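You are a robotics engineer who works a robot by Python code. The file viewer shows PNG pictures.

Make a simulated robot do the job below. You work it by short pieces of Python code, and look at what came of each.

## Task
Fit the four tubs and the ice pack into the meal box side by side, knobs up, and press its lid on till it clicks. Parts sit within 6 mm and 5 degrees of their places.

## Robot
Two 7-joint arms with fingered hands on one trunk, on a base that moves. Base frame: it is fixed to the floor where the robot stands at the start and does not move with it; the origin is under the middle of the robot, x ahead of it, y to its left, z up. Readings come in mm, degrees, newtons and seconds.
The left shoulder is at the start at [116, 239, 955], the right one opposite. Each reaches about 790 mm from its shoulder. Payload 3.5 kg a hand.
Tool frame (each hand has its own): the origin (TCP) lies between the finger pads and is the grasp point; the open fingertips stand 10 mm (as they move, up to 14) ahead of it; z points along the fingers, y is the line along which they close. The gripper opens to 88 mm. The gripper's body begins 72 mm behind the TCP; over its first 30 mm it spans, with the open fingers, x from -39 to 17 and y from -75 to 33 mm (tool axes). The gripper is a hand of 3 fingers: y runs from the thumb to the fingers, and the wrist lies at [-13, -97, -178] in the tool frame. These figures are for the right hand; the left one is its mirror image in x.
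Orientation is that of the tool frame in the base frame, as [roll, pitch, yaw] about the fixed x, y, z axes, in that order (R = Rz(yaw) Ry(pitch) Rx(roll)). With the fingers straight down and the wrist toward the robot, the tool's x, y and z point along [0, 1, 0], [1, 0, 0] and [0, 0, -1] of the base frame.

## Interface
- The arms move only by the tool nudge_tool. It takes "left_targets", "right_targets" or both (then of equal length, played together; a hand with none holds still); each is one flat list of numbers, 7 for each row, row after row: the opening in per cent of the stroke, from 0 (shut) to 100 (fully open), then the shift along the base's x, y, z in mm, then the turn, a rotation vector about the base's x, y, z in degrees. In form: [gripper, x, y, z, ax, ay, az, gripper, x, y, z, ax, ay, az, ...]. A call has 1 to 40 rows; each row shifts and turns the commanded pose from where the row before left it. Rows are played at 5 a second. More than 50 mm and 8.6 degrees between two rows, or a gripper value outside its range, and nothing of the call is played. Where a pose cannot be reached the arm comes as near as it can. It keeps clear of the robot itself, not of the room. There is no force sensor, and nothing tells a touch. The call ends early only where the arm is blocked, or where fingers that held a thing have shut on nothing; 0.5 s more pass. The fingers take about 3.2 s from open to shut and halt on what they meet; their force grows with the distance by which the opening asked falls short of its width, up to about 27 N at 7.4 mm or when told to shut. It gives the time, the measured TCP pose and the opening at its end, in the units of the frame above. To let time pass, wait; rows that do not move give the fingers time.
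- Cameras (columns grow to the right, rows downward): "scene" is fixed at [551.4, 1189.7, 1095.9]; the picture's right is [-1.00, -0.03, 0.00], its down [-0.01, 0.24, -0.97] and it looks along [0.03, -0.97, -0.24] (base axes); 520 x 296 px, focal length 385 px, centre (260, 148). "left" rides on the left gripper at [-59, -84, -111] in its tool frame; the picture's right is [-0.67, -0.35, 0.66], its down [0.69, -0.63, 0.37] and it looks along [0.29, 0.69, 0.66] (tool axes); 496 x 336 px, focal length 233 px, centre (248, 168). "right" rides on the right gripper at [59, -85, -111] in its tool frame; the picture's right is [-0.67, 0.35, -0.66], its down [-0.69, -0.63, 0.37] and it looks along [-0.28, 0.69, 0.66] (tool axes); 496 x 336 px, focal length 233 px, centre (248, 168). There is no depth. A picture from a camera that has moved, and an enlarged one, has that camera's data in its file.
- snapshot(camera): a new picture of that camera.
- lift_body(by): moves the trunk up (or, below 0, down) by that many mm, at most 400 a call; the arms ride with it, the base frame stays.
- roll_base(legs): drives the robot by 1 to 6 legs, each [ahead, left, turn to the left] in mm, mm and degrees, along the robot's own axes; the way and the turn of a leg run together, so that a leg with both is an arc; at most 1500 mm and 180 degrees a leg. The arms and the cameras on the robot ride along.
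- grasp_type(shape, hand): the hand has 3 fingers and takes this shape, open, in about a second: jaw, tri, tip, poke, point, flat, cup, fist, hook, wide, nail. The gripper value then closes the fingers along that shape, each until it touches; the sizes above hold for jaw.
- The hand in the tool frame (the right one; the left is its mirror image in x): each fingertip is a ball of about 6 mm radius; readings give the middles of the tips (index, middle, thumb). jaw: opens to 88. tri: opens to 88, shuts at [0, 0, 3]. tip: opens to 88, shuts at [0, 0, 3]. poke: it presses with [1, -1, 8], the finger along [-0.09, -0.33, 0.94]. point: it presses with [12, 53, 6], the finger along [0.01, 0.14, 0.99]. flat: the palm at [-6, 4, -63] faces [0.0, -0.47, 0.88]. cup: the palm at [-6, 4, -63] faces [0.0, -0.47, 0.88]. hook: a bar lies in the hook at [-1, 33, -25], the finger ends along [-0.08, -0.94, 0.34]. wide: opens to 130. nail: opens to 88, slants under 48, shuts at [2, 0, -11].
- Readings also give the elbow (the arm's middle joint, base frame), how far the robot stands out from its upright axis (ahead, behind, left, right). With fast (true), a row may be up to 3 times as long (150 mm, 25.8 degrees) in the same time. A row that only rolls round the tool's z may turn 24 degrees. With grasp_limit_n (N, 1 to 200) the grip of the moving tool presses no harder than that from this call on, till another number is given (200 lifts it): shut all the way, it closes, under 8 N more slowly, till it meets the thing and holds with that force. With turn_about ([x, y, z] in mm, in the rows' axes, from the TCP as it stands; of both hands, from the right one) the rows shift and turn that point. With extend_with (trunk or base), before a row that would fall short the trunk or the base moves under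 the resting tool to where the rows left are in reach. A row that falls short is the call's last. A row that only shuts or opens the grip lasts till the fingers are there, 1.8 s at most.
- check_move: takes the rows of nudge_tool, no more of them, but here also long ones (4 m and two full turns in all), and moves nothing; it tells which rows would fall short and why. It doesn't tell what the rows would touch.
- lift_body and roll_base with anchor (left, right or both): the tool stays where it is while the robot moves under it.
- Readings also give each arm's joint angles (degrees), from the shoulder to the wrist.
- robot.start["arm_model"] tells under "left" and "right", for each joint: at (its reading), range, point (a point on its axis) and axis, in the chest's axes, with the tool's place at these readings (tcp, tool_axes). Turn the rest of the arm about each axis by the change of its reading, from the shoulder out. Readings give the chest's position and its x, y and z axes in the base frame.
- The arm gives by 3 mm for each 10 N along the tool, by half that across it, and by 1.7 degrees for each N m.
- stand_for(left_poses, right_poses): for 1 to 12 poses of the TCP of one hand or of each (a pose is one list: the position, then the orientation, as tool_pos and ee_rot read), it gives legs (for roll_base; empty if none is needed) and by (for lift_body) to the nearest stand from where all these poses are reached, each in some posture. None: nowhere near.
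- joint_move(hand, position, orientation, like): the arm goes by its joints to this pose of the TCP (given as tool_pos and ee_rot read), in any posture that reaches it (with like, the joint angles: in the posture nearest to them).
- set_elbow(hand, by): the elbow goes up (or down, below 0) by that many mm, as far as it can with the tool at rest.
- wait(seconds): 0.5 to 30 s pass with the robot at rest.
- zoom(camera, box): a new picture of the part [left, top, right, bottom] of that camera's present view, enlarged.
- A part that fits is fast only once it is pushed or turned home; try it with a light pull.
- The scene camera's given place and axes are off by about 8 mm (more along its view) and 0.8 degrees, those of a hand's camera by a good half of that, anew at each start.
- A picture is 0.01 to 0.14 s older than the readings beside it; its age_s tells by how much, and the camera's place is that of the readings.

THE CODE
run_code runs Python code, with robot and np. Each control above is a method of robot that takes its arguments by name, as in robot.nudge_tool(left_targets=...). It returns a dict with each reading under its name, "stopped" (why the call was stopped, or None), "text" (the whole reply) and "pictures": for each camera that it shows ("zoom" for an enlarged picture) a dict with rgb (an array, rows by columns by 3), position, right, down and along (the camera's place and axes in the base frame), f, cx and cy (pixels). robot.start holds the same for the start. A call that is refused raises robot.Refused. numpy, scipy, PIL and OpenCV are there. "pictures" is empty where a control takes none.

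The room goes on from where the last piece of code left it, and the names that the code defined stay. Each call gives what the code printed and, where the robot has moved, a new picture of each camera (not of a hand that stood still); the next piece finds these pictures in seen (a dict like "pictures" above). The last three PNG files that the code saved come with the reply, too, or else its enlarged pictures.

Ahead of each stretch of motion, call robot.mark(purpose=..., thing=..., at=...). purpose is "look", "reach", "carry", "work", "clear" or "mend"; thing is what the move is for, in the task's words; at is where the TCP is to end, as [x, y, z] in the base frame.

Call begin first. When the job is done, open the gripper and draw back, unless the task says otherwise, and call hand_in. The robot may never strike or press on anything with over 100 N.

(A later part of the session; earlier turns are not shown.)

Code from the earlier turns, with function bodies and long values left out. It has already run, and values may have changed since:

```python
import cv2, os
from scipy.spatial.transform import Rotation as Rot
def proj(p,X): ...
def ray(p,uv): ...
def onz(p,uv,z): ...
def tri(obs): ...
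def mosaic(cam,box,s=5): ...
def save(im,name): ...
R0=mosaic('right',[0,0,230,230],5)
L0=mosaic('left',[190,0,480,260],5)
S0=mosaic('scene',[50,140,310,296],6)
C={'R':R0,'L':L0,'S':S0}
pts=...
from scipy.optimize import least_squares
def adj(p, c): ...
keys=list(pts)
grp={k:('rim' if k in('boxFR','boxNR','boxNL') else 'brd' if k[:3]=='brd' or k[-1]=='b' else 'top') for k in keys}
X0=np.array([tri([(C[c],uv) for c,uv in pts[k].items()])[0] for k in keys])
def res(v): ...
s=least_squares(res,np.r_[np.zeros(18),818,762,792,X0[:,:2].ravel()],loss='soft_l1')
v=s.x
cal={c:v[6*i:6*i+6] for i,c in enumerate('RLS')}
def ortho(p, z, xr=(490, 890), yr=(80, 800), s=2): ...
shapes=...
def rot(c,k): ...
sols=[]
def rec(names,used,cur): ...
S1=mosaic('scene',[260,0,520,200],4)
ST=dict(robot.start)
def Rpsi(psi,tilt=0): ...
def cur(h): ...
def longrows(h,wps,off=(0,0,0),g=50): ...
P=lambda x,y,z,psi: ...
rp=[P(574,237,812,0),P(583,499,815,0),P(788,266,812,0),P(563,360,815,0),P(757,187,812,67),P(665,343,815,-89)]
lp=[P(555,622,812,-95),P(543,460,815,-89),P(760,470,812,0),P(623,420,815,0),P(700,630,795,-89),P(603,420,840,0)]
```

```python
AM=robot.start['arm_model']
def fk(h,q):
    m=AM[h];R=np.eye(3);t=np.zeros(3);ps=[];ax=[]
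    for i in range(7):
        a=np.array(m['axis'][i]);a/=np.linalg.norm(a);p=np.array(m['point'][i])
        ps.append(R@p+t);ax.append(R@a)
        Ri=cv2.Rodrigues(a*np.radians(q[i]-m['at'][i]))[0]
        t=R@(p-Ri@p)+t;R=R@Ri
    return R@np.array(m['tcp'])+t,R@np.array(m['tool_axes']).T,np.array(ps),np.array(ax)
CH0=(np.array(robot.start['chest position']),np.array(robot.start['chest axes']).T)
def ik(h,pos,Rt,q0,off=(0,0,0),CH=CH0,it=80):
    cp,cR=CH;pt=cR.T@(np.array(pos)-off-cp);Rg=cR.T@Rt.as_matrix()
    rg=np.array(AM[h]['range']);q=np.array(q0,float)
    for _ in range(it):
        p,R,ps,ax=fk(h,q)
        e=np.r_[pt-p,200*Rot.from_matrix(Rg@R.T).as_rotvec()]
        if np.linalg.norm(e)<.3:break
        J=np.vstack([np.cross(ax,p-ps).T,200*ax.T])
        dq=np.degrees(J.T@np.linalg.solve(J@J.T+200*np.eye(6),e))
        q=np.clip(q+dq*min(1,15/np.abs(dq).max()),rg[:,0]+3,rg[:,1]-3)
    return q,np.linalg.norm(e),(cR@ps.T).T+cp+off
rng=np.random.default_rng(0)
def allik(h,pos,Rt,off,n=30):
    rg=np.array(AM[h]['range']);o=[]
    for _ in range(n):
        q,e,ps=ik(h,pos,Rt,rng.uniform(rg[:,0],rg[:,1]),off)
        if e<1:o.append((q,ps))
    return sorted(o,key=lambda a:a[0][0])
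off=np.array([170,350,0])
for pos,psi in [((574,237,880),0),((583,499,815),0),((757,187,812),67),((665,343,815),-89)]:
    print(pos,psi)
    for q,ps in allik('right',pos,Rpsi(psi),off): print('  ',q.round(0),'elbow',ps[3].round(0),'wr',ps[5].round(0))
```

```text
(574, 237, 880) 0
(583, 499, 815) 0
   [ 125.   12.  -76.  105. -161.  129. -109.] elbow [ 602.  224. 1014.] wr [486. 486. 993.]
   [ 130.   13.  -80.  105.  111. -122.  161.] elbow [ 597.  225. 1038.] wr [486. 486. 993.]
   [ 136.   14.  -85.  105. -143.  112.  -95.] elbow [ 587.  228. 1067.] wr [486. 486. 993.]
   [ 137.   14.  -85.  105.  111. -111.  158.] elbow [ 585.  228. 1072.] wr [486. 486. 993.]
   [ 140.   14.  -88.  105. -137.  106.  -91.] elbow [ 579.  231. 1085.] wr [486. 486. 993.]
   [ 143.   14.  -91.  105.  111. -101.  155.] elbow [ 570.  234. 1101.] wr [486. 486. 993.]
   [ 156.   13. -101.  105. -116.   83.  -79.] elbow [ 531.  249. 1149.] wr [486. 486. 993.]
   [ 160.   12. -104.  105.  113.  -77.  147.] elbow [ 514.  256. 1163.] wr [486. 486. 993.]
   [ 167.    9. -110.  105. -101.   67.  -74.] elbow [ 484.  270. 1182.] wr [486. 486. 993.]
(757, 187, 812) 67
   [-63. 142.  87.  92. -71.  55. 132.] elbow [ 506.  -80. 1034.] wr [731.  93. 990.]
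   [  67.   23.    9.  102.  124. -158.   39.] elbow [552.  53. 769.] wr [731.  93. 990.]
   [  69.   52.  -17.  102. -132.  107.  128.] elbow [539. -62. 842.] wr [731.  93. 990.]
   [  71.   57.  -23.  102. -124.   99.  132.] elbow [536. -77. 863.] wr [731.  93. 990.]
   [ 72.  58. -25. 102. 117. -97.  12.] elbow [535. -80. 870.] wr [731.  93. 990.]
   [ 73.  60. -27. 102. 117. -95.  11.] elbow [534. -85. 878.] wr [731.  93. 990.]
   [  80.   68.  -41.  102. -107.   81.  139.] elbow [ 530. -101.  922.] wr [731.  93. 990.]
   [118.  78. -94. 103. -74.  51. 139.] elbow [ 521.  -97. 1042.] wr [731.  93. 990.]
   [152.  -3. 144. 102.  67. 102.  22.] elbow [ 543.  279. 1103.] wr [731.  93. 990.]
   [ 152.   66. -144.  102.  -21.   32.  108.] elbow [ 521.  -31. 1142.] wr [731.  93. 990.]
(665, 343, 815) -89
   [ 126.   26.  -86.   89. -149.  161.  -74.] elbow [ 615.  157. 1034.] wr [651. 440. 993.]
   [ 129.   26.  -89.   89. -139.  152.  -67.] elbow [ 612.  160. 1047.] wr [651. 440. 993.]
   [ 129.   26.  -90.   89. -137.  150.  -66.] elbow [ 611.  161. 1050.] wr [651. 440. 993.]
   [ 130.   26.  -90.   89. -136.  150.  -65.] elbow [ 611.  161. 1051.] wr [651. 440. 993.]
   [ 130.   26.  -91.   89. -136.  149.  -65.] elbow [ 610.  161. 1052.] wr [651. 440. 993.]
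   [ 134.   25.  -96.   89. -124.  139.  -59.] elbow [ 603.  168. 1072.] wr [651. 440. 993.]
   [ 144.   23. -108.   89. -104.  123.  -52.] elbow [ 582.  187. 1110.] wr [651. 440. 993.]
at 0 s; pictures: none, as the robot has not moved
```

```python
import time
def ikopt(h,pos,Rt,q0,off,CH=CH0,it=60):
    cp,cR=CH;pt=cR.T@(np.array(pos)-off-cp);Rg=cR.T@Rt.as_matrix()
    rg=np.array(AM[h]['range']);q=np.array(q0,float);mid=rg.mean(1);hw=(rg[:,1]-rg[:,0])/2
    for k in range(it):
        p,R,ps,ax=fk(h,q)
        e=np.r_[pt-p,200*cv2.Rodrigues(Rg@R.T)[0].ravel()]
        J=np.vstack([np.cross(ax,p-ps).T,200*ax.T])
        Jp=J.T@np.linalg.inv(J@J.T+50*np.eye(6))
        dq=np.degrees(Jp@e)
        if k<it-6:
            n=np.linalg.svd(J)[2][-1];g=-((q-mid)/hw)**5*30
            dq+=n*np.clip(n@g,-4,4)
        q=np.clip(q+dq*min(1,15/(np.abs(dq).max()+1e-9)),rg[:,0]+1,rg[:,1]-1)
    return q,np.linalg.norm(e),(cR@ps.T).T+cp+off,min((q-rg[:,0]).min(),(rg[:,1]-q).min())
RP=[((574,237,812),0),((583,499,815),0),((757,187,812),67),((665,343,815),-89),((788,266,812),0),((563,360,815),0)]
LP=[((555,622,812),-95),((543,460,815),-89),((760,470,812),0),((623,420,815),0),((760,470,812),-89),((623,420,815),-89),((700,630,795),-89),((603,420,840),0)]
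for off in [(100,300,0),(110,350,0),(150,300,0)]:
    off=np.array(off);print(off)
    for h,PP,q0 in (('right',RP,[130,40,-85,105,-110,90,-135]),('left',LP,robot.start['left_joint angles'])):
        for pos,psi in PP:
            sgn=1 if h=='right' else -1
            out=[]
            for qq in (q0,[110,40,-70,105,111,-100,100],[110,40,-70,105,-111,100,100],[110,40,-70,105,111,-100,-100]):
                q,e,ps,m=ikopt(h,pos,Rpsi(psi),qq,off)
                out.append(f"{q.round().astype(int)} ez{ps[3][2]:.0f}" if e<1 else '-')
            print(h[0],pos,psi,' | '.join(out))
```

```text
[100 300   0]
r (574, 237, 812) 0 [ 137   56 -101  136 -140   91  -93] ez1107 | [ 125   57  -88  136   97 -103  142] ez1061 | - | -
r (583, 499, 815) 0 [ 145    7  -98   83 -121   88  -97] ez1095 | [ 134    8  -85   83  105 -105  139] ez1045 | - | -
r (757, 187, 812) 67 - | [ 85  48 -35  82 113 -94   5] ez890 | [103  60 -70  82 -91  68 136] ez978 | [ 86  49 -37  82 114 -92   4] ez895
r (665, 343, 815) -89 [ 141    8 -115   56 -106  129  -74] ez1070 | - | [ 141    8 -115   56 -106  129  -74] ez1070 | [ 133   11  -99   57  163 -146 -146] ez1041
r (788, 266, 812) 0 [ 131   42 -105   84 -122   68 -121] ez1070 | [107  41 -68  83  85 -96  97] ez966 | - | -
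r (563, 360, 815) 0 [ 144   32  -99  118 -131   90  -86] ez1125 | [ 136   32  -92  118  103 -101  149] ez1091 | - | -
l (555, 622, 812) -95 - | [  34   86    2  110  155 -104  -30] ez927 | [ 64 107 -44 112 -64  82  79] ez1028 | [ 88 108 -69 113 163 -81 -56] ez1037
l (543, 460, 815) -89 [-41 130  65 121 150 -51 -37] ez1074 | [ 67  78 -29 128 132 -83  -2] ez925 | [ 85  88 -52 129 -83  68 130] ez987 | [ 73  83 -37 128 133 -76  -7] ez951
l (760, 470, 812) 0 - | [100  65 -66 102  87 -89  90] ez974 | - | -
l (623, 420, 815) 0 - | [ 112   69  -78  132   92 -100  123] ez1023 | - | -
l (760, 470, 812) -89 - | [  86   47  -29   67  131 -113  -18] ez894 | [105  60 -73  68 -78  86  92] ez983 | [  86   47  -29   67  131 -113  -18] ez894
l (623, 420, 815) -89 [-54 144  78 100 153 -57 -37] ez1057 | [ 80  64 -38 109 129 -90  -3] ez908 | [ 99  74 -66 110 -83  69 126] ez987 | [ 81  65 -41 109 130 -88  -4] ez915
l (700, 630, 795) -89 - | [  70   68  -23   75  147 -116  -29] ez898 | [ 93  82 -70  76 -74  92  74] ez986 | [  70   68  -23   75  147 -116  -29] ez898
l (603, 420, 840) 0 - | [ 119   71  -79  135   98 -101  126] ez1048 | - | -
[110 350   0]
r (574, 237, 812) 0 - | - | - | -
r (583, 499, 815) 0 [ 145   16  -98   98 -125   89  -91] ez1111 | [ 136   17  -89   98  105 -102  144] ez1071 | - | -
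r (757, 187, 812) 67 - | [ 81  54 -32  85 117 -95   2] ez890 | [101  68 -70  86 -86  68 130] ez983 | [ 82  56 -34  85 118 -93   1] ez895
r (665, 343, 815) -89 [ 142   20 -113   74 -107  124  -65] ez1094 | - | [ 142   20 -113   74 -107  124  -65] ez1094 | [ 133   22 -100   74  159 -140 -145] ez1062
r (788, 266, 812) 0 [ 130   51 -104   92 -125   68 -121] ez1071 | [105  50 -68  92  86 -94  96] ez971 | - | -
r (563, 360, 815) 0 [ 142   40 -100  129 -134   92  -85] ez1126 | [ 135   41  -93  129  102 -101  151] ez1095 | - | -
l (555, 622, 812) -95 - | [ 41  85  -4 118 150 -98 -23] ez922 | [ 66 103 -41 119 -67  77  92] ez1016 | [ 71 104 -47 119 157 -76 -45] ez1021
l (543, 460, 815) -89 [-43 137  70 123 142 -45 -27] ez1080 | [ 79  73 -40 131 125 -78   7] ez932 | [ 80  74 -42 131 -98  77 143] ez936 | [ 84  77 -48 131 125 -72   3] ez955
l (760, 470, 812) 0 - | [104  59 -69 102  87 -93  98] ez980 | - | -
l (623, 420, 815) 0 - | [ 120   59  -84  129   95 -102  132] ez1040 | - | -
l (760, 470, 812) -89 - | [  87   44  -32   71  128 -109  -14] ez890 | [106  57 -73  72 -79  81 101] ez983 | [  87   44  -32   71  128 -109  -14] ez890
l (623, 420, 815) -89 - | [ 85  58 -44 111 124 -86   4] ez911 | [ 99  66 -63 111 -91  70 136] ez973 | [ 87  60 -47 111 124 -84   3] ez920
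l (700, 630, 795) -89 - | [  69   67  -25   84  143 -110  -24] ez892 | [ 93  81 -67  85 -75  85  86] ez983 | [  69   67  -25   84  143 -110  -24] ez892
l (603, 420, 840) 0 - | [ 126   60  -85  132  101 -102  135] ez1069 | - | -
[150 300   0]
r (574, 237, 812) 0 - | - | - | -
r (583, 499, 815) 0 [ 148    6  -95   90 -123   92  -91] ez1105 | [ 140    6  -88   90  110 -103  147] ez1075 | - | -
r (757, 187, 812) 67 - | [ 84  57 -40  97 114 -86  11] ez903 | [  93   64  -55   97 -103   74  145] ez947 | [ 86  59 -44  97 115 -83  10] ez915
r (665, 343, 815) -89 [ 144   12 -111   72 -103  126  -61] ez1093 | - | [ 144   12 -111   72 -103  126  -61] ez1093 | -
r (788, 266, 812) 0 [ 133   46 -104   97 -128   73 -112] ez1083 | [111  46 -74  97  88 -98 108] ez987 | - | -
r (563, 360, 815) 0 [ 146   29  -96  125 -130   95  -79] ez1134 | [144  29 -94 125 107 -98 158] ez1124 | - | -
l (555, 622, 812) -95 [ 10  89  23 119 156 -99 -32] ez939 | [108 117 -91 123 161 -78 -57] ez1046 | [ 63 119 -49 122 -53  74  74] ez1073 | [109 117 -92 123 161 -78 -57] ez1046
l (543, 460, 815) -89 [-33 124  59 132 144 -47 -30] ez1076 | [ 60  83 -21 138 132 -79   2] ez931 | [ 69  90 -35 139 -86  69 137] ez974 | [ 70  90 -35 139 132 -69  -6] ez975
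l (760, 470, 812) 0 - | [101  71 -68 115  88 -91  99] ez989 | - | -
l (623, 420, 815) 0 - | [ 118   70  -82  142   95 -103  134] ez1042 | - | -
l (760, 470, 812) -89 - | [  81   56  -32   85  134 -105  -14] ez893 | [102  69 -70  85 -78  79 102] ez985 | [  81   56  -32   85  134 -105  -14] ez893
l (623, 420, 815) -89 [-48 139  73 113 148 -50 -33] ez1071 | [ 78  70 -39 122 128 -83   1] ez922 | [ 92  78 -58 122 -88  69 134] ez978 | [ 81  73 -44 122 128 -79  -1] ez937
l (700, 630, 795) -89 - | [  58   76  -17   89  148 -110  -28] ez900 | [ 85  91 -62  91 -72  87  80] ez992 | [  58   76  -17   89  148 -110  -28] ez900
l (603, 420, 840) 0 [-28 146  69 137  98 -80 125] ez1128 | - | - | -
at 0 s; pictures: none, as the robot has not moved
```

```python
from scipy.ndimage import map_coordinates, gaussian_filter
# outlines in cell units (x ahead, y left), ccw, origin at the knob
OUT={'I':[(-.5,.5),(-.5,-2.5),(.5,-2.5),(.5,-.5),(2.5,-.5),(2.5,.5)],
     'O':[(-.5,1.5),(-.5,-1.5),(.5,-1.5),(.5,.5),(1.5,.5),(1.5,1.5)],
     'Y':[(-1,1),(-1,-1),(1,-1),(1,1)],
     'R':[(-.5,.5),(-.5,-1.5),(.5,-1.5),(.5,-.5),(1.5,-.5),(1.5,.5)],
     'P':[(-.5,1.5),(-.5,-1.5),(.5,-1.5),(.5,1.5)]}
RECT={'I':[(-.5,.5,-2.5,.5),(-.5,2.5,-.5,.5)],'O':[(-.5,.5,-1.5,1.5),(-.5,1.5,.5,1.5)],'Y':[(-1,1,-1,1)],'R':[(-.5,.5,-1.5,.5),(-.5,1.5,-.5,.5)],'P':[(-.5,.5,-1.5,1.5)]}
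Z=np.array([0,0,1.])
def rect(a,b,c=(0,0)): return np.array([(-a,b),(-a,-b),(a,-b),(a,b)])+c
def inset(poly,g):
    poly=np.array(poly,float);d=np.roll(poly,-1,0)-poly;d/=np.linalg.norm(d,axis=1)[:,None]
    n=np.stack([d[:,1],-d[:,0]],1);return poly-g*(n+np.roll(n,1,0))
def ring(poly,z,up,r,tag,flip=1,m=4):
    E=[]
    for i in range(len(poly)):
        a,b=poly[i],poly[(i+1)%len(poly)];d=(b-a)/np.hypot(*(b-a));a=a+m*d;b=b-m*d
        E.append(([a[0],a[1],z,b[0],b[1],z,flip*d[1],-flip*d[0],0,0,0,up,r],tag))
    return E
def verts(poly,z0,z1,r,tag):
    E=[];n=len(poly)
    for i in range(n):
        a=poly[i];d0=a-poly[i-1];d1=poly[(i+1)%n]-a;d0=d0/np.hypot(*d0);d1=d1/np.hypot(*d1)
        if d0[0]*d1[1]-d0[1]*d1[0]>0: E.append(([a[0],a[1],z0,a[0],a[1],z1,d0[1],-d0[0],0,d1[1],-d1[0],0,r],tag))
    return E
def model(kind,D):
    g=lambda k:D[k][0]
    if kind in OUT:
        c=g('c');H=g('H');p=inset(np.array(OUT[kind])*c,g('g'));k=g('kw')/2;kp=rect(k,k);kh=g('kh')
        E=ring(p,H,1,g('r'),'top')
        if kind!='I':E+=ring(p,H-g('tl'),-1,g('r2'),'low')
        pb=inset(p,g('gb'))
        E+=verts(pb,5,H-7,g('rb'),'vert')+ring(pb,0,-1,g('rb2'),'bot',m=6)
        E+=ring(kp,H+kh,1,g('rk'),'knob',m=3)+verts(kp,H+4,H+kh-3,g('rk'),'knob')
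        B=[(a*c+g('g'),b*c-g('g'),e*c+g('g'),f*c-g('g'),0,H) for a,b,e,f in RECT[kind]]+[(-k,k,-k,k,H,H+kh)]
    elif kind=='B':
        a,b,t,h=g('bx')/2,g('by')/2,g('t'),g('hb');cw=g('cw')/2;cx=g('cx');ch=g('ch')
        E=ring(rect(a+t,b+t),h,1,.7,'rimo')+ring(rect(a,b),h,1,.7,'rimi',flip=-1)+verts(rect(a+t,b+t),5,h-3,.7,'bv')+ring(rect(a+t,b+t),0,-1,.7,'bot')
        E+=ring(rect(cw,cw,(cx,0)),ch,1,1,'cup',m=6)
        B=[(-a-t,-a,-b-t,b+t,0,h),(a,a+t,-b-t,b+t,0,h),(-a,a,-b-t,-b,0,h),(-a,a,b,b+t,0,h),(cx-cw,cx+cw,-cw,cw,0,ch)]
    elif kind=='D':  # lid; x along its long side
        a,b,h=g('la')/2,g('lb')/2,g('lh');ha,hb,hh=g('ha')/2,g('hw')/2,g('hh')
        E=ring(rect(a,b),h,1,.8,'lid')+ring(rect(a,b),0,-1,.8,'lidb')+verts(rect(a,b),2,h-2,.8,'lid')
        E+=ring(rect(ha,hb),hh,1,g('rh'),'han',m=5)+verts(rect(ha,hb),h+5,hh-5,g('rh'),'han')+ring(rect(ha,hb),g('h0'),-1,g('rh'),'han',m=5)
        B=[(-ha,ha,-hb,hb,h,hh),(-a,a,-b,b,0,h)]
    elif kind=='W':
        E=ring(rect(g('wa')/2,g('wb')/2),0,1,g('rw'),'brd',m=10);B=[]
    return np.array([e for e,_ in E]),[t for _,t in E],B
D={};PR={}
def par(k,v,s): D[k]=np.atleast_1d(np.array(v,float));PR[k]=(D[k].copy(),np.broadcast_to(np.array(s,float),D[k].shape))
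for k,v_,s_ in [('c',40,2),('g',1.5,1),('H',30,3),('r',1.3,.3),('r2',1,.3),('tl',4,1),('gb',.3,.5),('rb',3,.5),('rb2',3,1),('kw',15,2),('kh',14,2),('rk',2,.3),
  ('bx',162,5),('by',201,5),('t',3,1),('hb',53,3),('cw',37,3),('cx',60,3),('ch',37,5),('la',215,10),('lb',175,10),('lh',14,4),('ha',70,5),('hw',18,4),('hh',34,5),('h0',14,3),('rh',3,.5),('wa',328,20),('wb',640,30),('rw',2,1),('zb',772,20)]: par(k,v_,s_)
par('calR',np.zeros(6),[2.5]*3+[.3]*3);par('calL',np.zeros(6),[2.5]*3+[.3]*3);par('calS',np.zeros(6),[5,5,8]+[.55]*3)
for c in 'RLS':D['cal'+c]=cal[c].copy()
for k,v_ in dict(B0=(603,421,1.1),I0=(573.5,236.5,1.1),O0=(759,470,1.1),Y0=(787.5,266,1.1),R0=(750,185,-23),P0=(554.5,621,-5.5),D0=(695,630,1.1),W0=(680,426,1.1)).items():par(k,v_,50)
def pose(name,D):
    v=D[name]
    if len(v)==3: return np.array([v[0],v[1],D['zb'][0]+(D['fl'][0] if name.endswith('in') else 0)]),cv2.Rodrigues(np.array([0,0,np.radians(v[2])]))[0]
    return np.array([v[0],v[1],v[3]]),cv2.Rodrigues(np.radians([v[4],v[5],0]))[0]@cv2.Rodrigues(np.array([0,0,np.radians(v[2])]))[0]
par('fl',3,1)
V={}
def addview(n,p,c,objs,noise=(.4,.06),skip=()):
    V[n]=dict(p=p,c=c,objs=objs,img=gaussian_filter(p['rgb'].astype(np.float32),(1,1,0)),obs={},skip=skip,mask=[])
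    par('n'+n,np.zeros(6),[noise[0]]*3+[noise[1]]*3 if c!='S' else 1e-3)
def cam(n,D): return adj(V[n]['p'],D['cal'+V[n]['c']]+D['n'+n])
def silh(E,ts,t,R,cp):
    A,B,n1,n2,r=E[:,:3],E[:,3:6],E[:,6:9],E[:,9:12],E[:,12:]
    X=A+(B-A)*ts[:,None]-r*(n1+n2);v=R.T@(cp-t)-X
    m=np.cross(B-A,v);m/=np.linalg.norm(m,axis=1)[:,None];m*=np.sign((m*(n1+n2)).sum(1))[:,None]
    ok=(v*n1).sum(1)*(v*n2).sum(1)<0
    return (X+r*m)@R.T+t,ok,(B-A)@R.T
def measure(n,wmm=3,step=3,minmag=2.5):
    vw=V[n];p=cam(n,D);cp=p['position'];img=vw['img'];vw['obs']={};vw['pred']=[]
    ms={o:model(o[0],D) for o in vw['objs']}
    for o in vw['objs']:
        E,tags,_=ms[o];t,R=pose(o,D);idx=[];ts=[]
        for i,e in enumerate(E):
            if tags[i] in vw['skip'] or (o,tags[i]) in vw['skip'] or o in vw['skip']: continue
            k=int(np.clip(np.linalg.norm(e[3:6]-e[:3])/step,4,16));idx+=[i]*k;ts+=list((np.arange(k)+.5)/k)
        if not idx: continue
        idx=np.array(idx);ts=np.array(ts);X,ok,d=silh(E[idx],ts,t,R,cp)
        for o2 in vw['objs']:
            t2,R2=pose(o2,D);Xl=(X-t2)@R2;dl=(cp-X)@R2;dl/=np.linalg.norm(dl,axis=1)[:,None]
            for b in ms[o2][2]:
                mg=0 if o2==o else .7
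                lo=(np.array(b[::2])-mg-Xl)/dl;hi=(np.array(b[1::2])+mg-Xl)/dl
                t0=np.minimum(lo,hi).max(1);t1=np.maximum(lo,hi).min(1)
                ok&=~((t1>t0)&(t0>1))
        ok&=((X-cp)@p['along'])>20
        uv=proj(p,X);dd=proj(p,X+d*1e-3)-uv;dd/=np.linalg.norm(dd,axis=1)[:,None]+1e-12;nn=np.stack([-dd[:,1],dd[:,0]],1)
        sc=p['f']/((X-cp)@p['along']);out=[]
        for j in np.where(ok)[0]:
            w=max(wmm*sc[j],2.5)
            if not(w+2<uv[j,0]<img.shape[1]-w-2 and w+2<uv[j,1]<img.shape[0]-w-2):continue
            if any(cv2.pointPolygonTest(np.array(mk,np.float32),tuple(map(float,uv[j])),False)>0 for mk in vw['mask']):continue
            vw['pred'].append(uv[j])
            s=np.arange(-w,w+.01,.5);Q=uv[j]+s[:,None,None]*nn[j]+np.array([-2,0,2])[None,:,None]*dd[j]-.5
            pr=np.stack([map_coordinates(img[...,c],[Q[...,1],Q[...,0]],order=1).mean(1) for c in range(3)],1)
            gr=np.gradient(pr,.5,axis=0);gm=gr.mean(1,keepdims=True);mag=np.sqrt(gm[:,0]**2+2*((gr-gm)**2).sum(1))
            k=np.argmax(mag*np.exp(-.5*(s/w)**2))
            while 0<k<len(s)-1 and max(mag[k-1],mag[k+1])>mag[k]: k+=1 if mag[k+1]>mag[k-1] else -1
            if k in(0,len(s)-1) or mag[k]<minmag:continue
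            dk=.5*(mag[k-1]-mag[k+1])/(mag[k-1]-2*mag[k]+mag[k+1]-1e-9)
            out.append([idx[j],ts[j],*(uv[j]+(s[k]+.5*dk)*nn[j]),*nn[j],np.hypot(.7,sc[j]*(.7 if tags[idx[j]] in('bot','brd','lidb') else .3))])
        if out:vw['obs'][o]=np.array(out)
def vres(n,D,mc):
    p=cam(n,D);r=[np.zeros(0)]
    for o,ob in V[n]['obs'].items():
        if o[0] not in mc: mc[o[0]]=model(o[0],D)[0]
        t,R=pose(o,D);X,_,_=silh(mc[o[0]][ob[:,0].astype(int)],ob[:,1],t,R,p['position'])
        r.append(((proj(p,X)-ob[:,2:4])*ob[:,4:6]).sum(1)/ob[:,6])
    r=np.concatenate(r);return np.sign(r)*np.sqrt(np.log1p(r*r))*.5
EXTRA=[]
DIMS=['c','g','H','r','r2','tl','gb','rb','rb2','kw','kh','rk','bx','by','t','hb','cw','cx','ch','la','lb','lh','ha','hw','hh','h0','rh','wa','wb','rw']
def solve(keys,views,it=6):
    def full(mc): return [vres(n,D,mc) for n in views]
    def pri(): return np.concatenate([(D[k]-PR[k][0])/PR[k][1] for k in keys]+[f(D) for f in EXTRA])
    lam=1e-6
    for _ in range(it):
        mc={};r0=full(mc);p0=pri();cols=[]
        for k in keys:
            for i in range(len(D[k])):
                D[k][i]+=1e-4;m2={} if k in DIMS else mc
                col=[(vres(n,D,m2)-r0[j])/1e-4 if (k in DIMS or k in('zb','fl','n'+n,'cal'+V[n]['c']) or k in V[n]['obs']) else np.zeros(len(r0[j])) for j,n in enumerate(views)]
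                cols.append(np.concatenate(col+[(pri()-p0)/1e-4]));D[k][i]-=1e-4
        J=np.array(cols).T;r=np.concatenate(r0+[p0]);Hs=J.T@J;old={k:D[k].copy() for k in keys}
        dx=-np.linalg.solve(Hs,J.T@r)
        for a in(1,.5,.25,.1,.03,0):
            j=0
            for k in keys: D[k]=old[k]+a*dx[j:j+len(old[k])];j+=len(old[k])
            rn=np.concatenate(full({})+[pri()])
            if rn@rn<=r@r:break
    sd=np.sqrt(np.diag(np.linalg.inv(Hs)));j=0;SD={}
    for k in keys:SD[k]=sd[j:j+len(D[k])];j+=len(D[k])
    return SD,float(rn@rn),len(rn)
def draw(n,name=None,crop=None):
    im=V[n]['p']['rgb'].copy()
    for ob in V[n]['obs'].values():
        for u in ob[:,2:4]:cv2.circle(im,(int(u[0]),int(u[1])),3,(255,0,255),1)
    for u in V[n]['pred']:cv2.circle(im,(int(u[0]),int(u[1])),1,(0,255,0),-1)
    if crop: im=im[crop[1]:crop[3],crop[0]:crop[2]]
    save(im,name or f'fit{n}.png')
def show(SD,keys=None):
    print('; '.join(f"{k} {D[k].round(2)}±{SD[k].round(2)}" for k in (keys or SD)))
ALL=['B0','I0','O0','Y0','R0','P0','D0','W0']
addview('R0',R0,'R',ALL);addview('L0',L0,'L',ALL);addview('S0',S0,'S',ALL)
V['L0']['mask']=[[(0,695),(130,720),(230,780),(275,820),(260,875),(215,890),(200,935),(150,930),(0,840)],[(0,930),(130,1020),(210,1160),(380,1300),(0,1300)]]
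pS=cam('S0',D)
for uv in [(184,843),(1117,852),(1152,525),(445,515)]:print(onz(pS,uv,786).round(1))
print(onz(pS,(33,893),772))
```

```text
[800.6 724.2 786. ]
[585.5 719.3 786. ]
[589.1 546.  786. ]
[804.3 548.9 786. ]
[837.43239167 724.19879943 772.        ]
at 0 s; pictures: none, as the robot has not moved
```

```python
par('D0',(695,634.5,1.1),50);par('W0',(679.5,413,1.1),50);par('wb',615,30)
VS=['R0','L0','S0']
keys=DIMS+['zb','calR','calL','calS']+ALL+['n'+n for n in VS]
t0=time.time()
for w in (3,2,1.3):
    for n in VS:measure(n,w)
    SD,c_,n_=solve(keys,VS,it=5);print(c_,n_,time.time()-t0)
np.set_printoptions(suppress=True,linewidth=160)
show(SD)
for n in VS:measure(n,1.3);draw(n)
```

```text
254.8550623016294 2038 1.2797865867614746
135.83573029752634 2055 2.5468475818634033
82.64724610239726 2023 3.7764883041381836
c [39.94]±[0.25]; g [0.72]±[0.09]; H [29.55]±[0.35]; r [1.15]±[0.27]; r2 [0.99]±[0.28]; tl [4.98]±[0.19]; gb [0.02]±[0.11]; rb [3.45]±[0.39]; rb2 [0.87]±[0.54]; kw [15.72]±[0.2]; kh [14.]±[0.23]; rk [1.97]±[0.28]; bx [161.56]±[1.04]; by [201.52]±[1.28]; t [3.61]±[0.21]; hb [53.39]±[0.44]; cw [37.39]±[0.73]; cx [60.22]±[0.5]; ch [35.95]±[0.49]; la [216.41]±[1.4]; lb [176.21]±[1.35]; lh [12.33]±[0.42]; ha [69.24]±[0.6]; hw [15.33]±[1.1]; hh [33.84]±[0.51]; h0 [12.5]±[0.48]; rh [3.01]±[0.49]; wa [327.93]±[2.25]; wb [615.26]±[28.74]; rw [2.34]±[0.85]; zb [770.68]±[2.92]; calR [-1.11 -2.21  1.19 -0.07  0.07  0.01]±[1.97 1.86 1.77 0.14 0.12 0.13]; calL [ 0.59 -2.17 -2.21  0.24  0.07  0.23]±[1.79 1.82 1.72 0.13 0.1  0.13]; calS [ 5.67  5.1  -3.83  0.39  0.66 -0.67]±[3.19 2.52 5.49 0.03 0.17 0.06]; B0 [602.28 421.57   1.09]±[2.31 2.1  0.18]; I0 [572.78 236.04   1.03]±[2.26 1.96 0.2 ]; O0 [758.18 468.98   1.04]±[3.04 2.44 0.23]; Y0 [786.98 264.83   1.06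]±[3.23 2.25 0.25]; R0 [747.48 186.49 -22.43]±[3.09 2.27 0.24]; P0 [553.35 621.45  -5.72]±[2.22 2.73 0.25]; D0 [694.98 631.99   1.06]±[2.79 2.95 0.24]; W0 [678.88 411.41   1.07]±[ 2.73 14.53  0.2 ]; nR0 [-0.03 -0.06  0.03 -0.    0.    0.  ]±[0.4  0.4  0.4  0.06 0.06 0.06]; nL0 [ 0.02 -0.06 -0.06  0.01  0.    0.01]±[0.4  0.4  0.4  0.06 0.06 0.06]; nS0 [ 0.  0. -0.  0.  0. -0.]±[0. 0. 0. 0. 0. 0.]
at 0 s; pictures: fitR0.png, fitL0.png, fitS0.png
```

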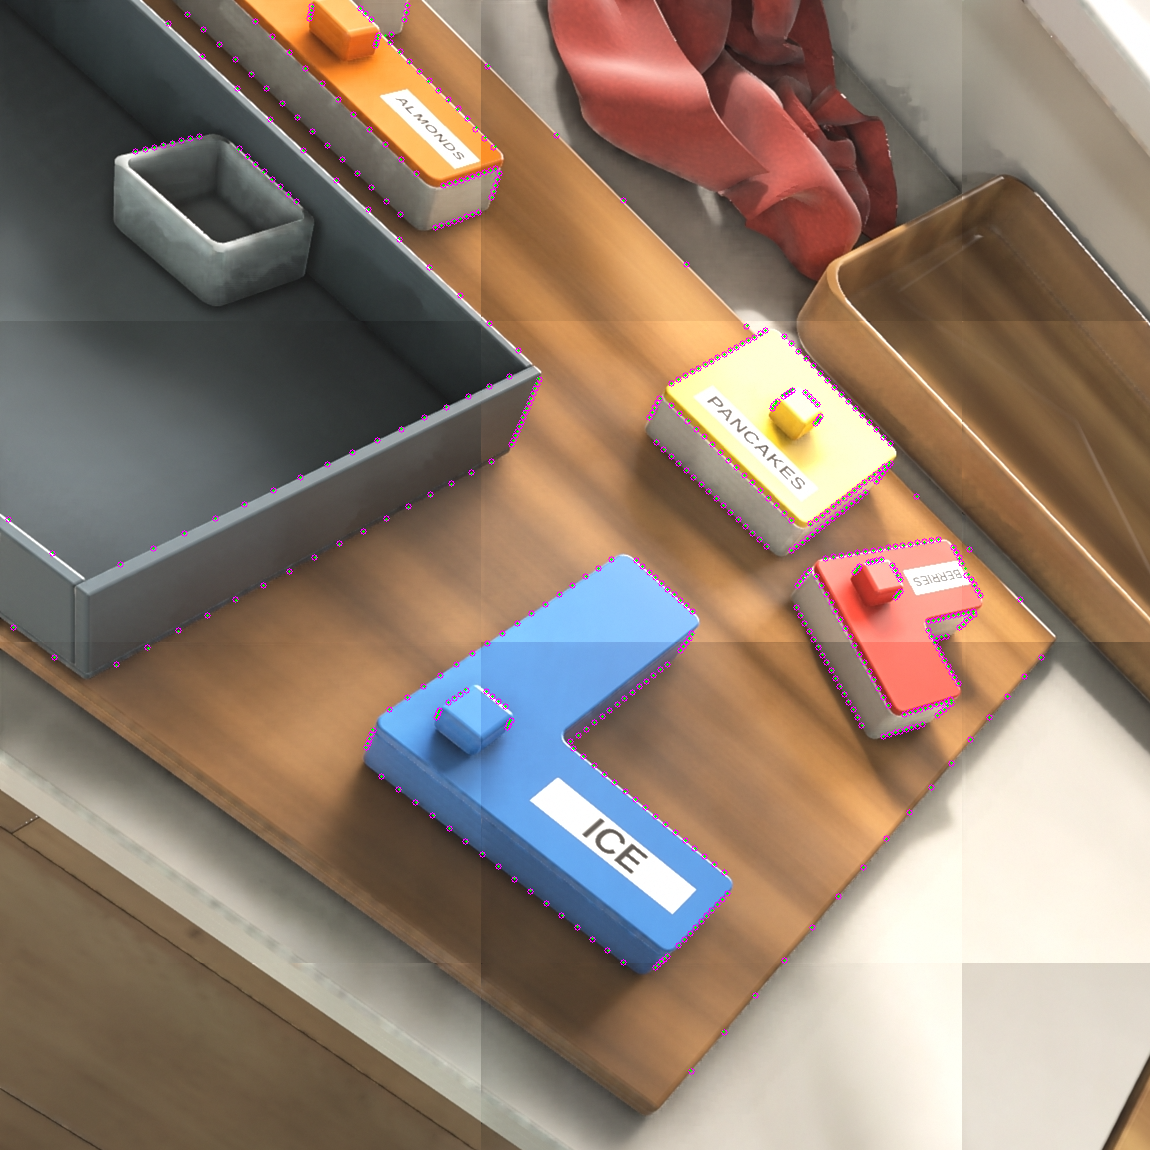

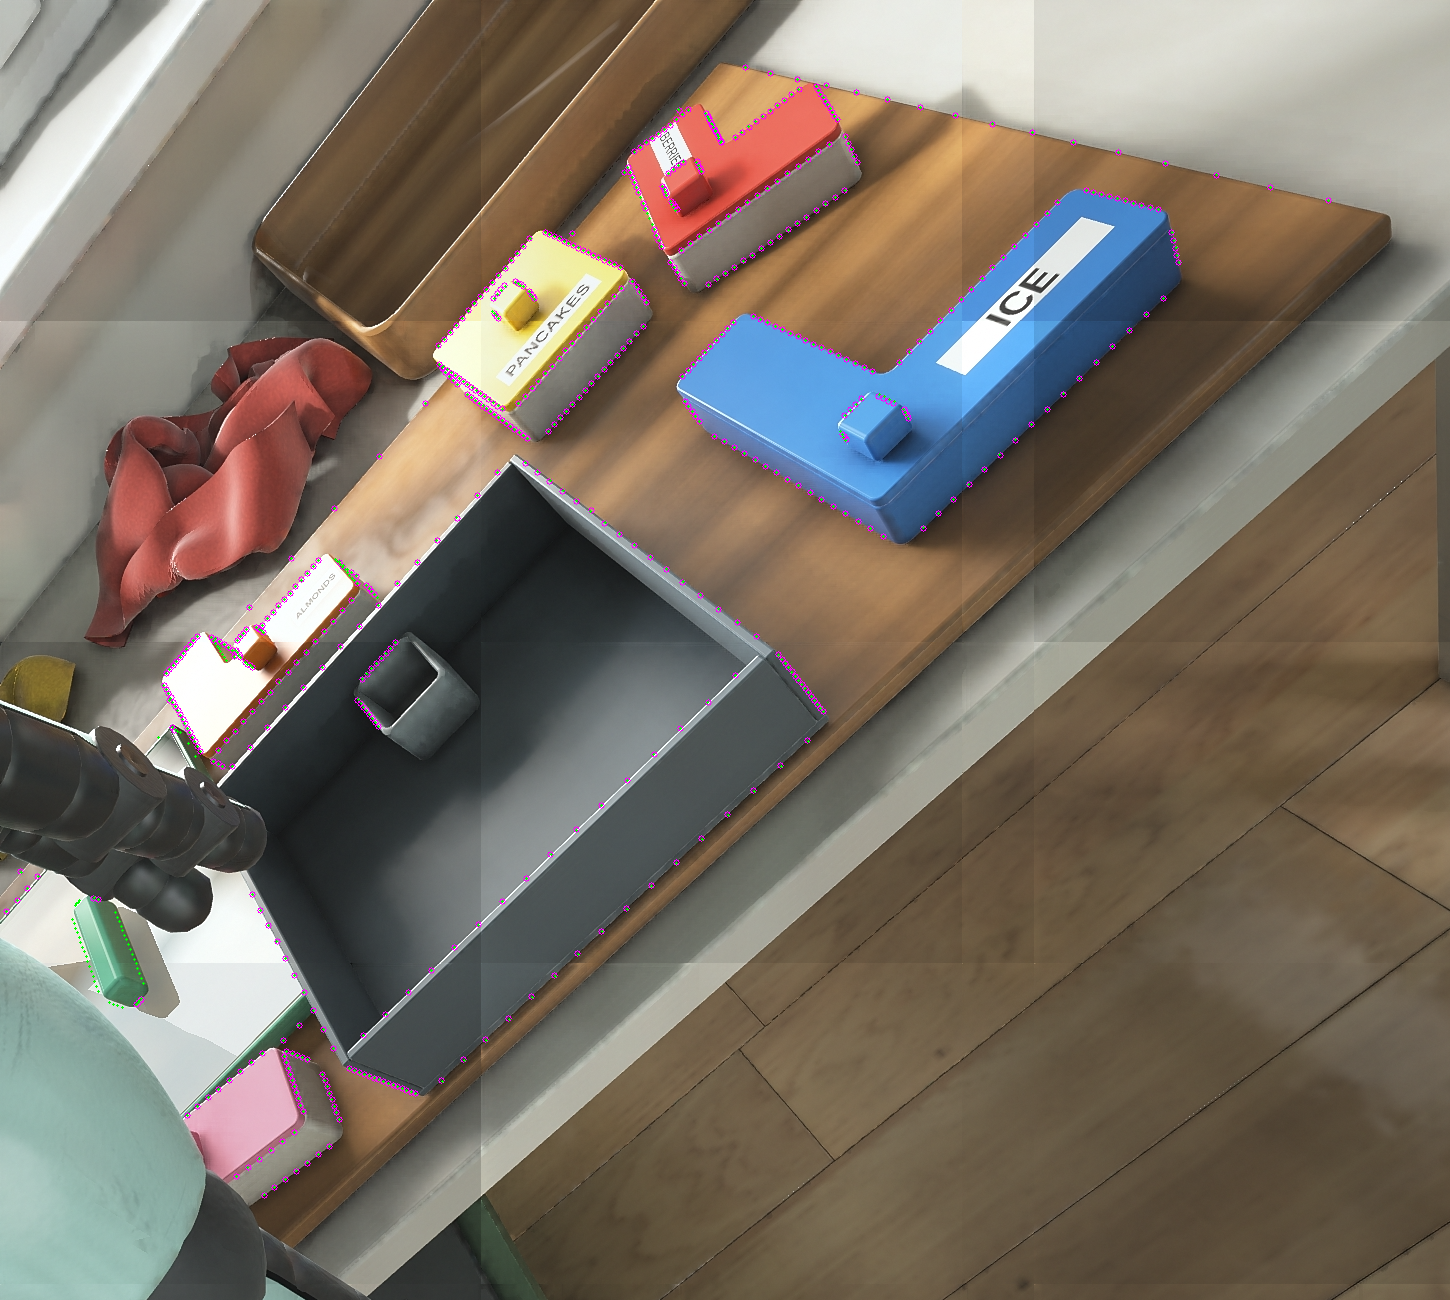

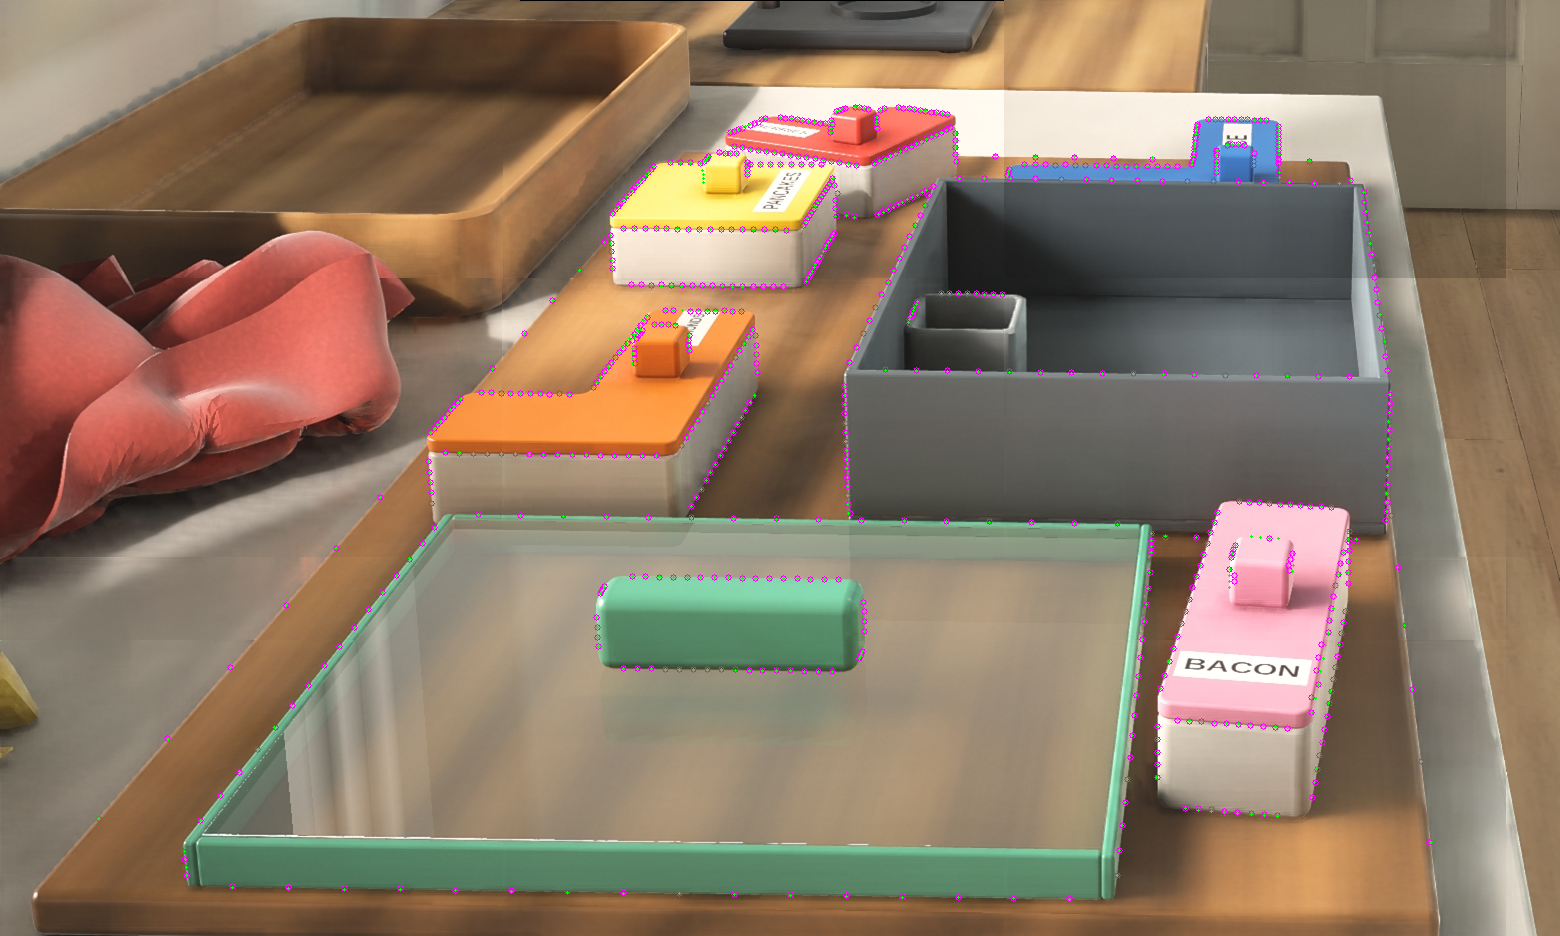

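```python
pS=cam('S0',D);pL=cam('L0',D)
print('counter edge',[onz(pS,uv,758).round() for uv in[(1382,97),(1530,930)]],[onz(pL,uv,758).round() for uv in[(1440,290),(330,1270)]])
def CHf(x,y,hd,lift,pitch=None):
    cp,cR=CH0;cp=cp.copy()
    if pitch is not None:
        a=np.radians(pitch);cp=np.array([233*np.sin(a),0,747+233*np.cos(a)]);cR=Rot.from_euler('y',a).as_matrix()
    Rz=Rot.from_euler('z',hd,degrees=True).as_matrix()
    return Rz@cp+[x,y,lift],Rz@cR
LP=[((747,186,812),-22),((700,270,880),-100),((658,343,870),-179),((658,343,815),-179),((758,469,812),-89),((622,422,815),-89),((573,236,812),1),((580,500,870),1),((787,265,812),1),((563,360,870),1),((555,622,812),-95),((543,460,870),-89),((695,632,795),-89),((603,420,870),1)]
def tryst(st,LP=LP,pr=True):
    CH=CHf(*st);ms=[]
    for pos,psi in LP:
        q,e,ps,m=ikopt('left',pos,Rpsi(psi),[80,60,-50,90,120,-95,100+psi],np.zeros(3),CH,it=40)
        ms.append(m if e<1 else -e)
        if pr:print('  ',pos,psi,q.round(),ps[3].round(),round(ms[-1]))
    return np.round(ms).astype(int)
for lift in(100,200,280):
  for x,y,hd in[(120,250,0),(170,250,0),(170,180,0),(120,220,-20),(160,250,-15),(160,180,-15)]:
    print(lift,x,y,hd,tryst((x,y,hd,lift),pr=False))
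print(robot.stand_for(left_poses=[P(*a,b) for a,b in LP[:1]+LP[3:]])['text'])
```

```text
counter edge [array([499., -69., 758.]), array([487., 706., 758.])] [array([498., 111., 758.]), array([493., 606., 758.])]
100 120 250 0 [ 51  40 -62 -12  39  31  13 -31  57 -27  18  14  26  -2]
100 170 250 0 [  46   41  -36    3   37   20   -8 -109   46  -93    5    4   24  -76]
100 170 180 0 [  36   34  -40    2   31   24   -6  -99   38 -145  -16    8   18  -73]
100 120 220 -20 [  29   32  -35    3   29   15  -48  -76   31 -261    2    3 -140 -142]
100 160 250 -15 [  29   31  -22    5   33   11  -51 -173   30 -211    6  -32  -67 -203]
100 160 180 -15 [  21   30  -25    5   26   16  -90  -71   24 -276    1   -2 -133 -181]
200 120 250 0 [44 51  6 14 52 39 28  2 48  3 32 18 40  7]
200 170 250 0 [ 46  49   9  17  48  27  22 -59  51 -39  33   8  37 -24]
200 170 180 0 [ 44  45   9  17  43  31  12 -21  46 -75  26  15  33 -30]
200 120 220 -20 [  37   40    9   17   41   30    6  -58   39 -108 -108   12   31  -68]
200 160 250 -15 [  37   35   12   20   44   21   10 -150   38 -104  -27    2   33  -89]
200 160 180 -15 [  30   33   12   19   39   27    1  -62   32 -175 -110   11   29 -109]
280 120 250 0 [38 50 19 31 44 49 33 12 42 14 41 26 43 16]
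280 170 250 0 [41 56 21 29 57 38 30  4 44  7 42 17 48  8]
280 170 180 0 [51 52 20 28 54 42 23  8 54  2 36 23 44  7]
280 120 220 -20 [ 48  47  21  28  51  40  18   6  50 -13  33 -47  45   5]
280 160 250 -15 [ 48  42  23  30  52  31  22  -2  49 -18  39  14  43   1]
280 160 180 -15 [ 41  41  23  30  48  37  14   5  43 -38  32 -33  44   3]
legs: [[150.0, 225.0, 0.0]]
by: 0.0
at 0 s; pictures: scene
```

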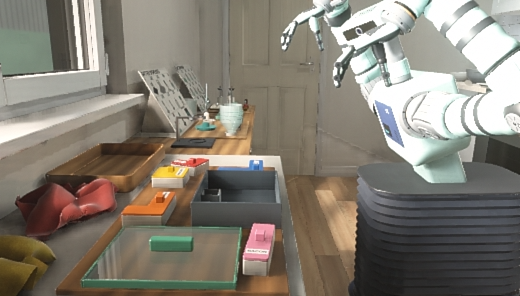

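```python
def tipsW(h='left',st=None):
    st=st or ST;R=Rot.from_euler('xyz',st[h+'_ee_rot'],degrees=True)
    return R.apply(st[h+'_fingertips'])+st[h+'_tool_pos']
def tipview(camn,c,X,half=20,s=6,base=None):
    p0=base;uv=proj(adj(p0,D['cal'+c]),X.mean(0)).astype(int)
    W,H=(520,296) if camn=='scene' else (496,336)
    l=int(np.clip(uv[0]-half,0,W-2*half));t=int(np.clip(uv[1]-half,0,H-2*half))
    return mosaic(camn,[l,t,l+2*half,t+2*half],s)
def circ(p,c,X,k=2):
    q=adj(p,D['cal'+c]);im=cv2.resize(p['rgb'],None,fx=k,fy=k,interpolation=cv2.INTER_CUBIC)
    for x in X:
        uv=proj(q,x)*k;r=6*q['f']/((x-q['position'])@q['along'])*k
        cv2.circle(im,(int(uv[0]),int(uv[1])),int(r),(255,0,0),1)
    return im
T=tipsW();TR=tipsW('right');sp=robot.start['pictures']
tv=[tipview('left','L',T[:2],28,base=sp['left']),tipview('left','L',T[2:],28,base=sp['left'])]
save(np.hstack([circ(p,'L',T) for p in tv]),'tipsL.png')
ts_=mosaic('scene',[275,15,405,95],6);save(circ(ts_,'S',np.r_[T,TR]),'tipsS.png')
```

```text
at 0 s; pictures: tipsL.png, tipsS.png
```

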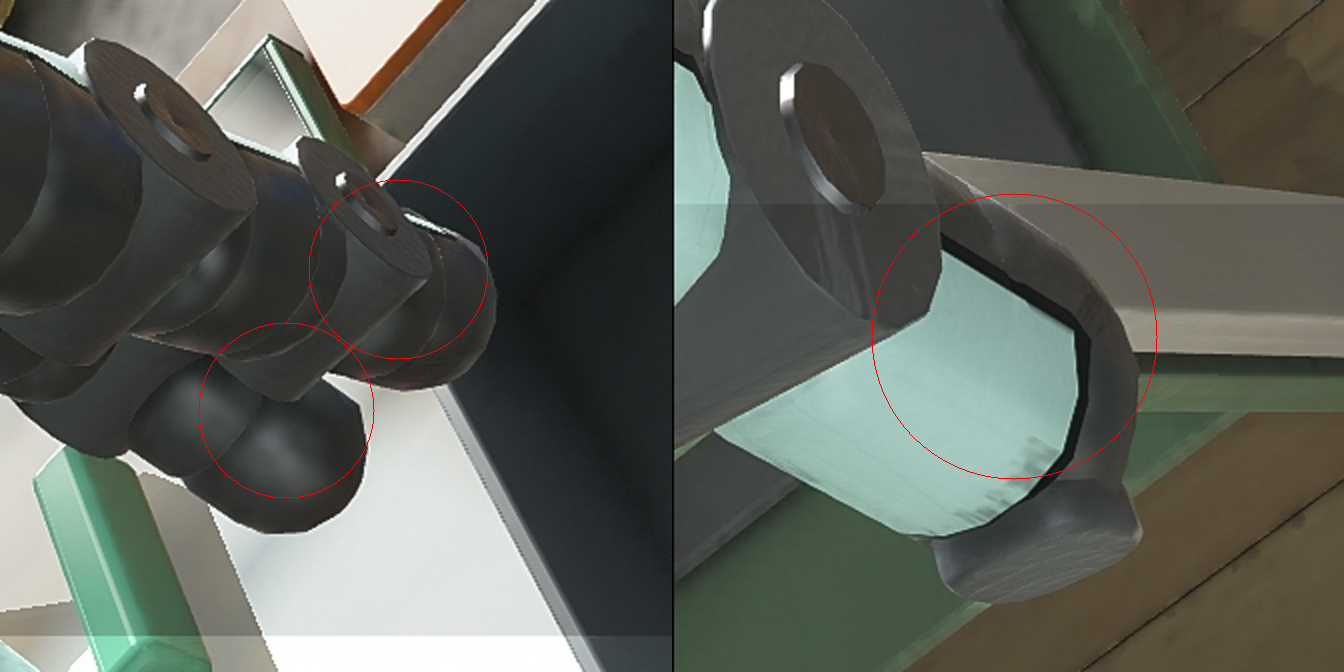

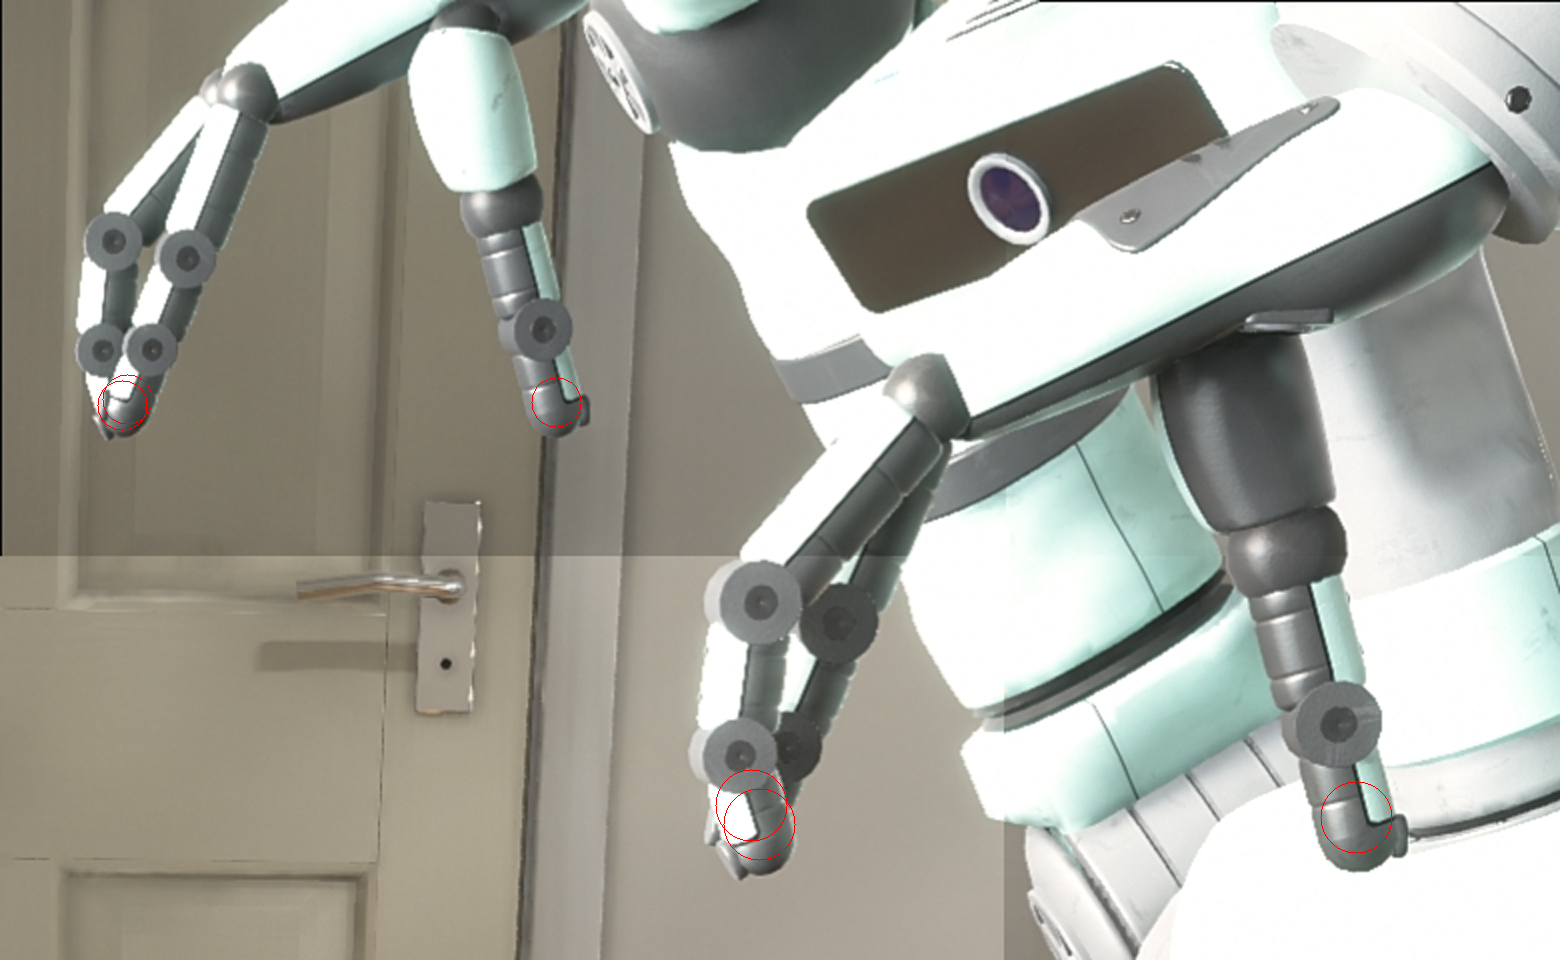

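```python
def tipcon(p,c,X,uv,sig=.5):
    p={k:v for k,v in p.items() if k!='rgb'};X=np.array(X);uv=np.array(uv)
    def f(D):
        q=adj(p,D['cal'+c]);return (proj(q,X)-uv)*((X-q['position'])@q['along'])/q['f']/sig
    EXTRA.append(f)
tipcon(tv[0],'L',T[1],(281/2,449/2));tipcon(tv[0],'L',T[0],(411/2,304/2))
tipcon(ts_,'S',T[2],(1358/2,832/2),.7);tipcon(ts_,'S',T[1],(762/2,841/2),.7);tipcon(ts_,'S',TR[2],(554/2,410/2),.7)
D['hw'][0]=12
for w in (2,1.3):
    for n in VS:measure(n,w)
    SD,c_,n_=solve(keys,VS,it=8)
show(SD,['c','g','H','hb','hw','zb','calR','calL','calS']+ALL);print([f(D).round(1) for f in EXTRA])
def upd(r,pr=True):
    ST.update({k:v for k,v in r.items() if k!='pictures'})
    if pr:print(r['text'])
    return r
robot.mark(purpose='reach',thing='berries tub',at=[747,186,811])
upd(robot.lift_body(by=280))
```

```text
c [39.78]±[0.18]; g [0.71]±[0.09]; H [29.66]±[0.32]; hb [53.42]±[0.37]; hw [15.32]±[0.62]; zb [773.63]±[1.33]; calR [ 0.03 -1.98  0.56 -0.09  0.11  0.07]±[1.45 1.12 0.87 0.12 0.12 0.11]; calL [ 0.43 -4.35 -3.3   0.29  0.09  0.28]±[0.47 0.5  0.95 0.11 0.09 0.1 ]; calS [ 5.18  1.74  0.42  0.37  0.74 -0.65]±[2.17 0.87 3.34 0.03 0.11 0.04]; B0 [601.65 419.43   1.03]±[1.13 0.78 0.14]; I0 [572.   234.71   0.95]±[0.93 1.11 0.16]; O0 [757.03 466.49   0.93]±[1.8  0.99 0.19]; Y0 [785.42 263.13   0.99]±[1.79 1.27 0.22]; R0 [745.95 185.16 -22.5 ]±[1.6  1.45 0.21]; P0 [553.16 618.57  -5.81]±[1.16 1.14 0.22]; D0 [694.68 627.57   0.99]±[1.71 1.24 0.19]; W0 [677.99 410.53   0.99]±[ 1.53 14.45  0.15]
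[array([ 1.3, -0.6]), array([-1.3,  0.1]), array([ 0.6, -0.1]), array([-0.3, -0.4]), array([0.1, 0.4])]
clock: 4.0
left_tool_pos: [359.5, 418.9, 1320.8]
left_ee_rot: [-179.9, 0.1, 89.9]
left_finger_gap: 87.7
left_shape: jaw
left_fingertips: [[-4.4, 49.2, 1.6], [9.1, 50.1, 3.7], [-0.9, -49.7, 1.8]]
left_joint angles: [-26.3, 103.9, 63.8, 108.7, 132.1, -101.4, 57.2]
left_elbow: [29.8, 527.6, 1359.9]
right_tool_pos: [451.0, 86.4, 1390.5]
right_ee_rot: [-179.8, 0.2, 90.0]
right_finger_gap: 87.9
right_shape: jaw
right_fingertips: [[4.6, 49.0, 1.9], [-8.6, 49.6, 3.1], [-0.7, -50.4, 1.4]]
right_joint angles: [143.2, 27.6, -96.2, 69.7, -98.6, 95.3, -139.6]
right_elbow: [225.6, -185.9, 1527.2]
trunk travel left (down, up): [-341.0, 113.0]
robot x, y, heading: [-1.0, -2.3, 0.2]
stands out: [515.0, 230.0, 600.0, 292.0]
chest position: [-16.5, 2.8, 1265.9]
chest axes: [[0.9993, -0.0001, -0.0378], [0.0, 1.0, -0.0019], [0.0378, 0.0019, 0.9993]]
at 4 s; pictures: scene, right, left
```

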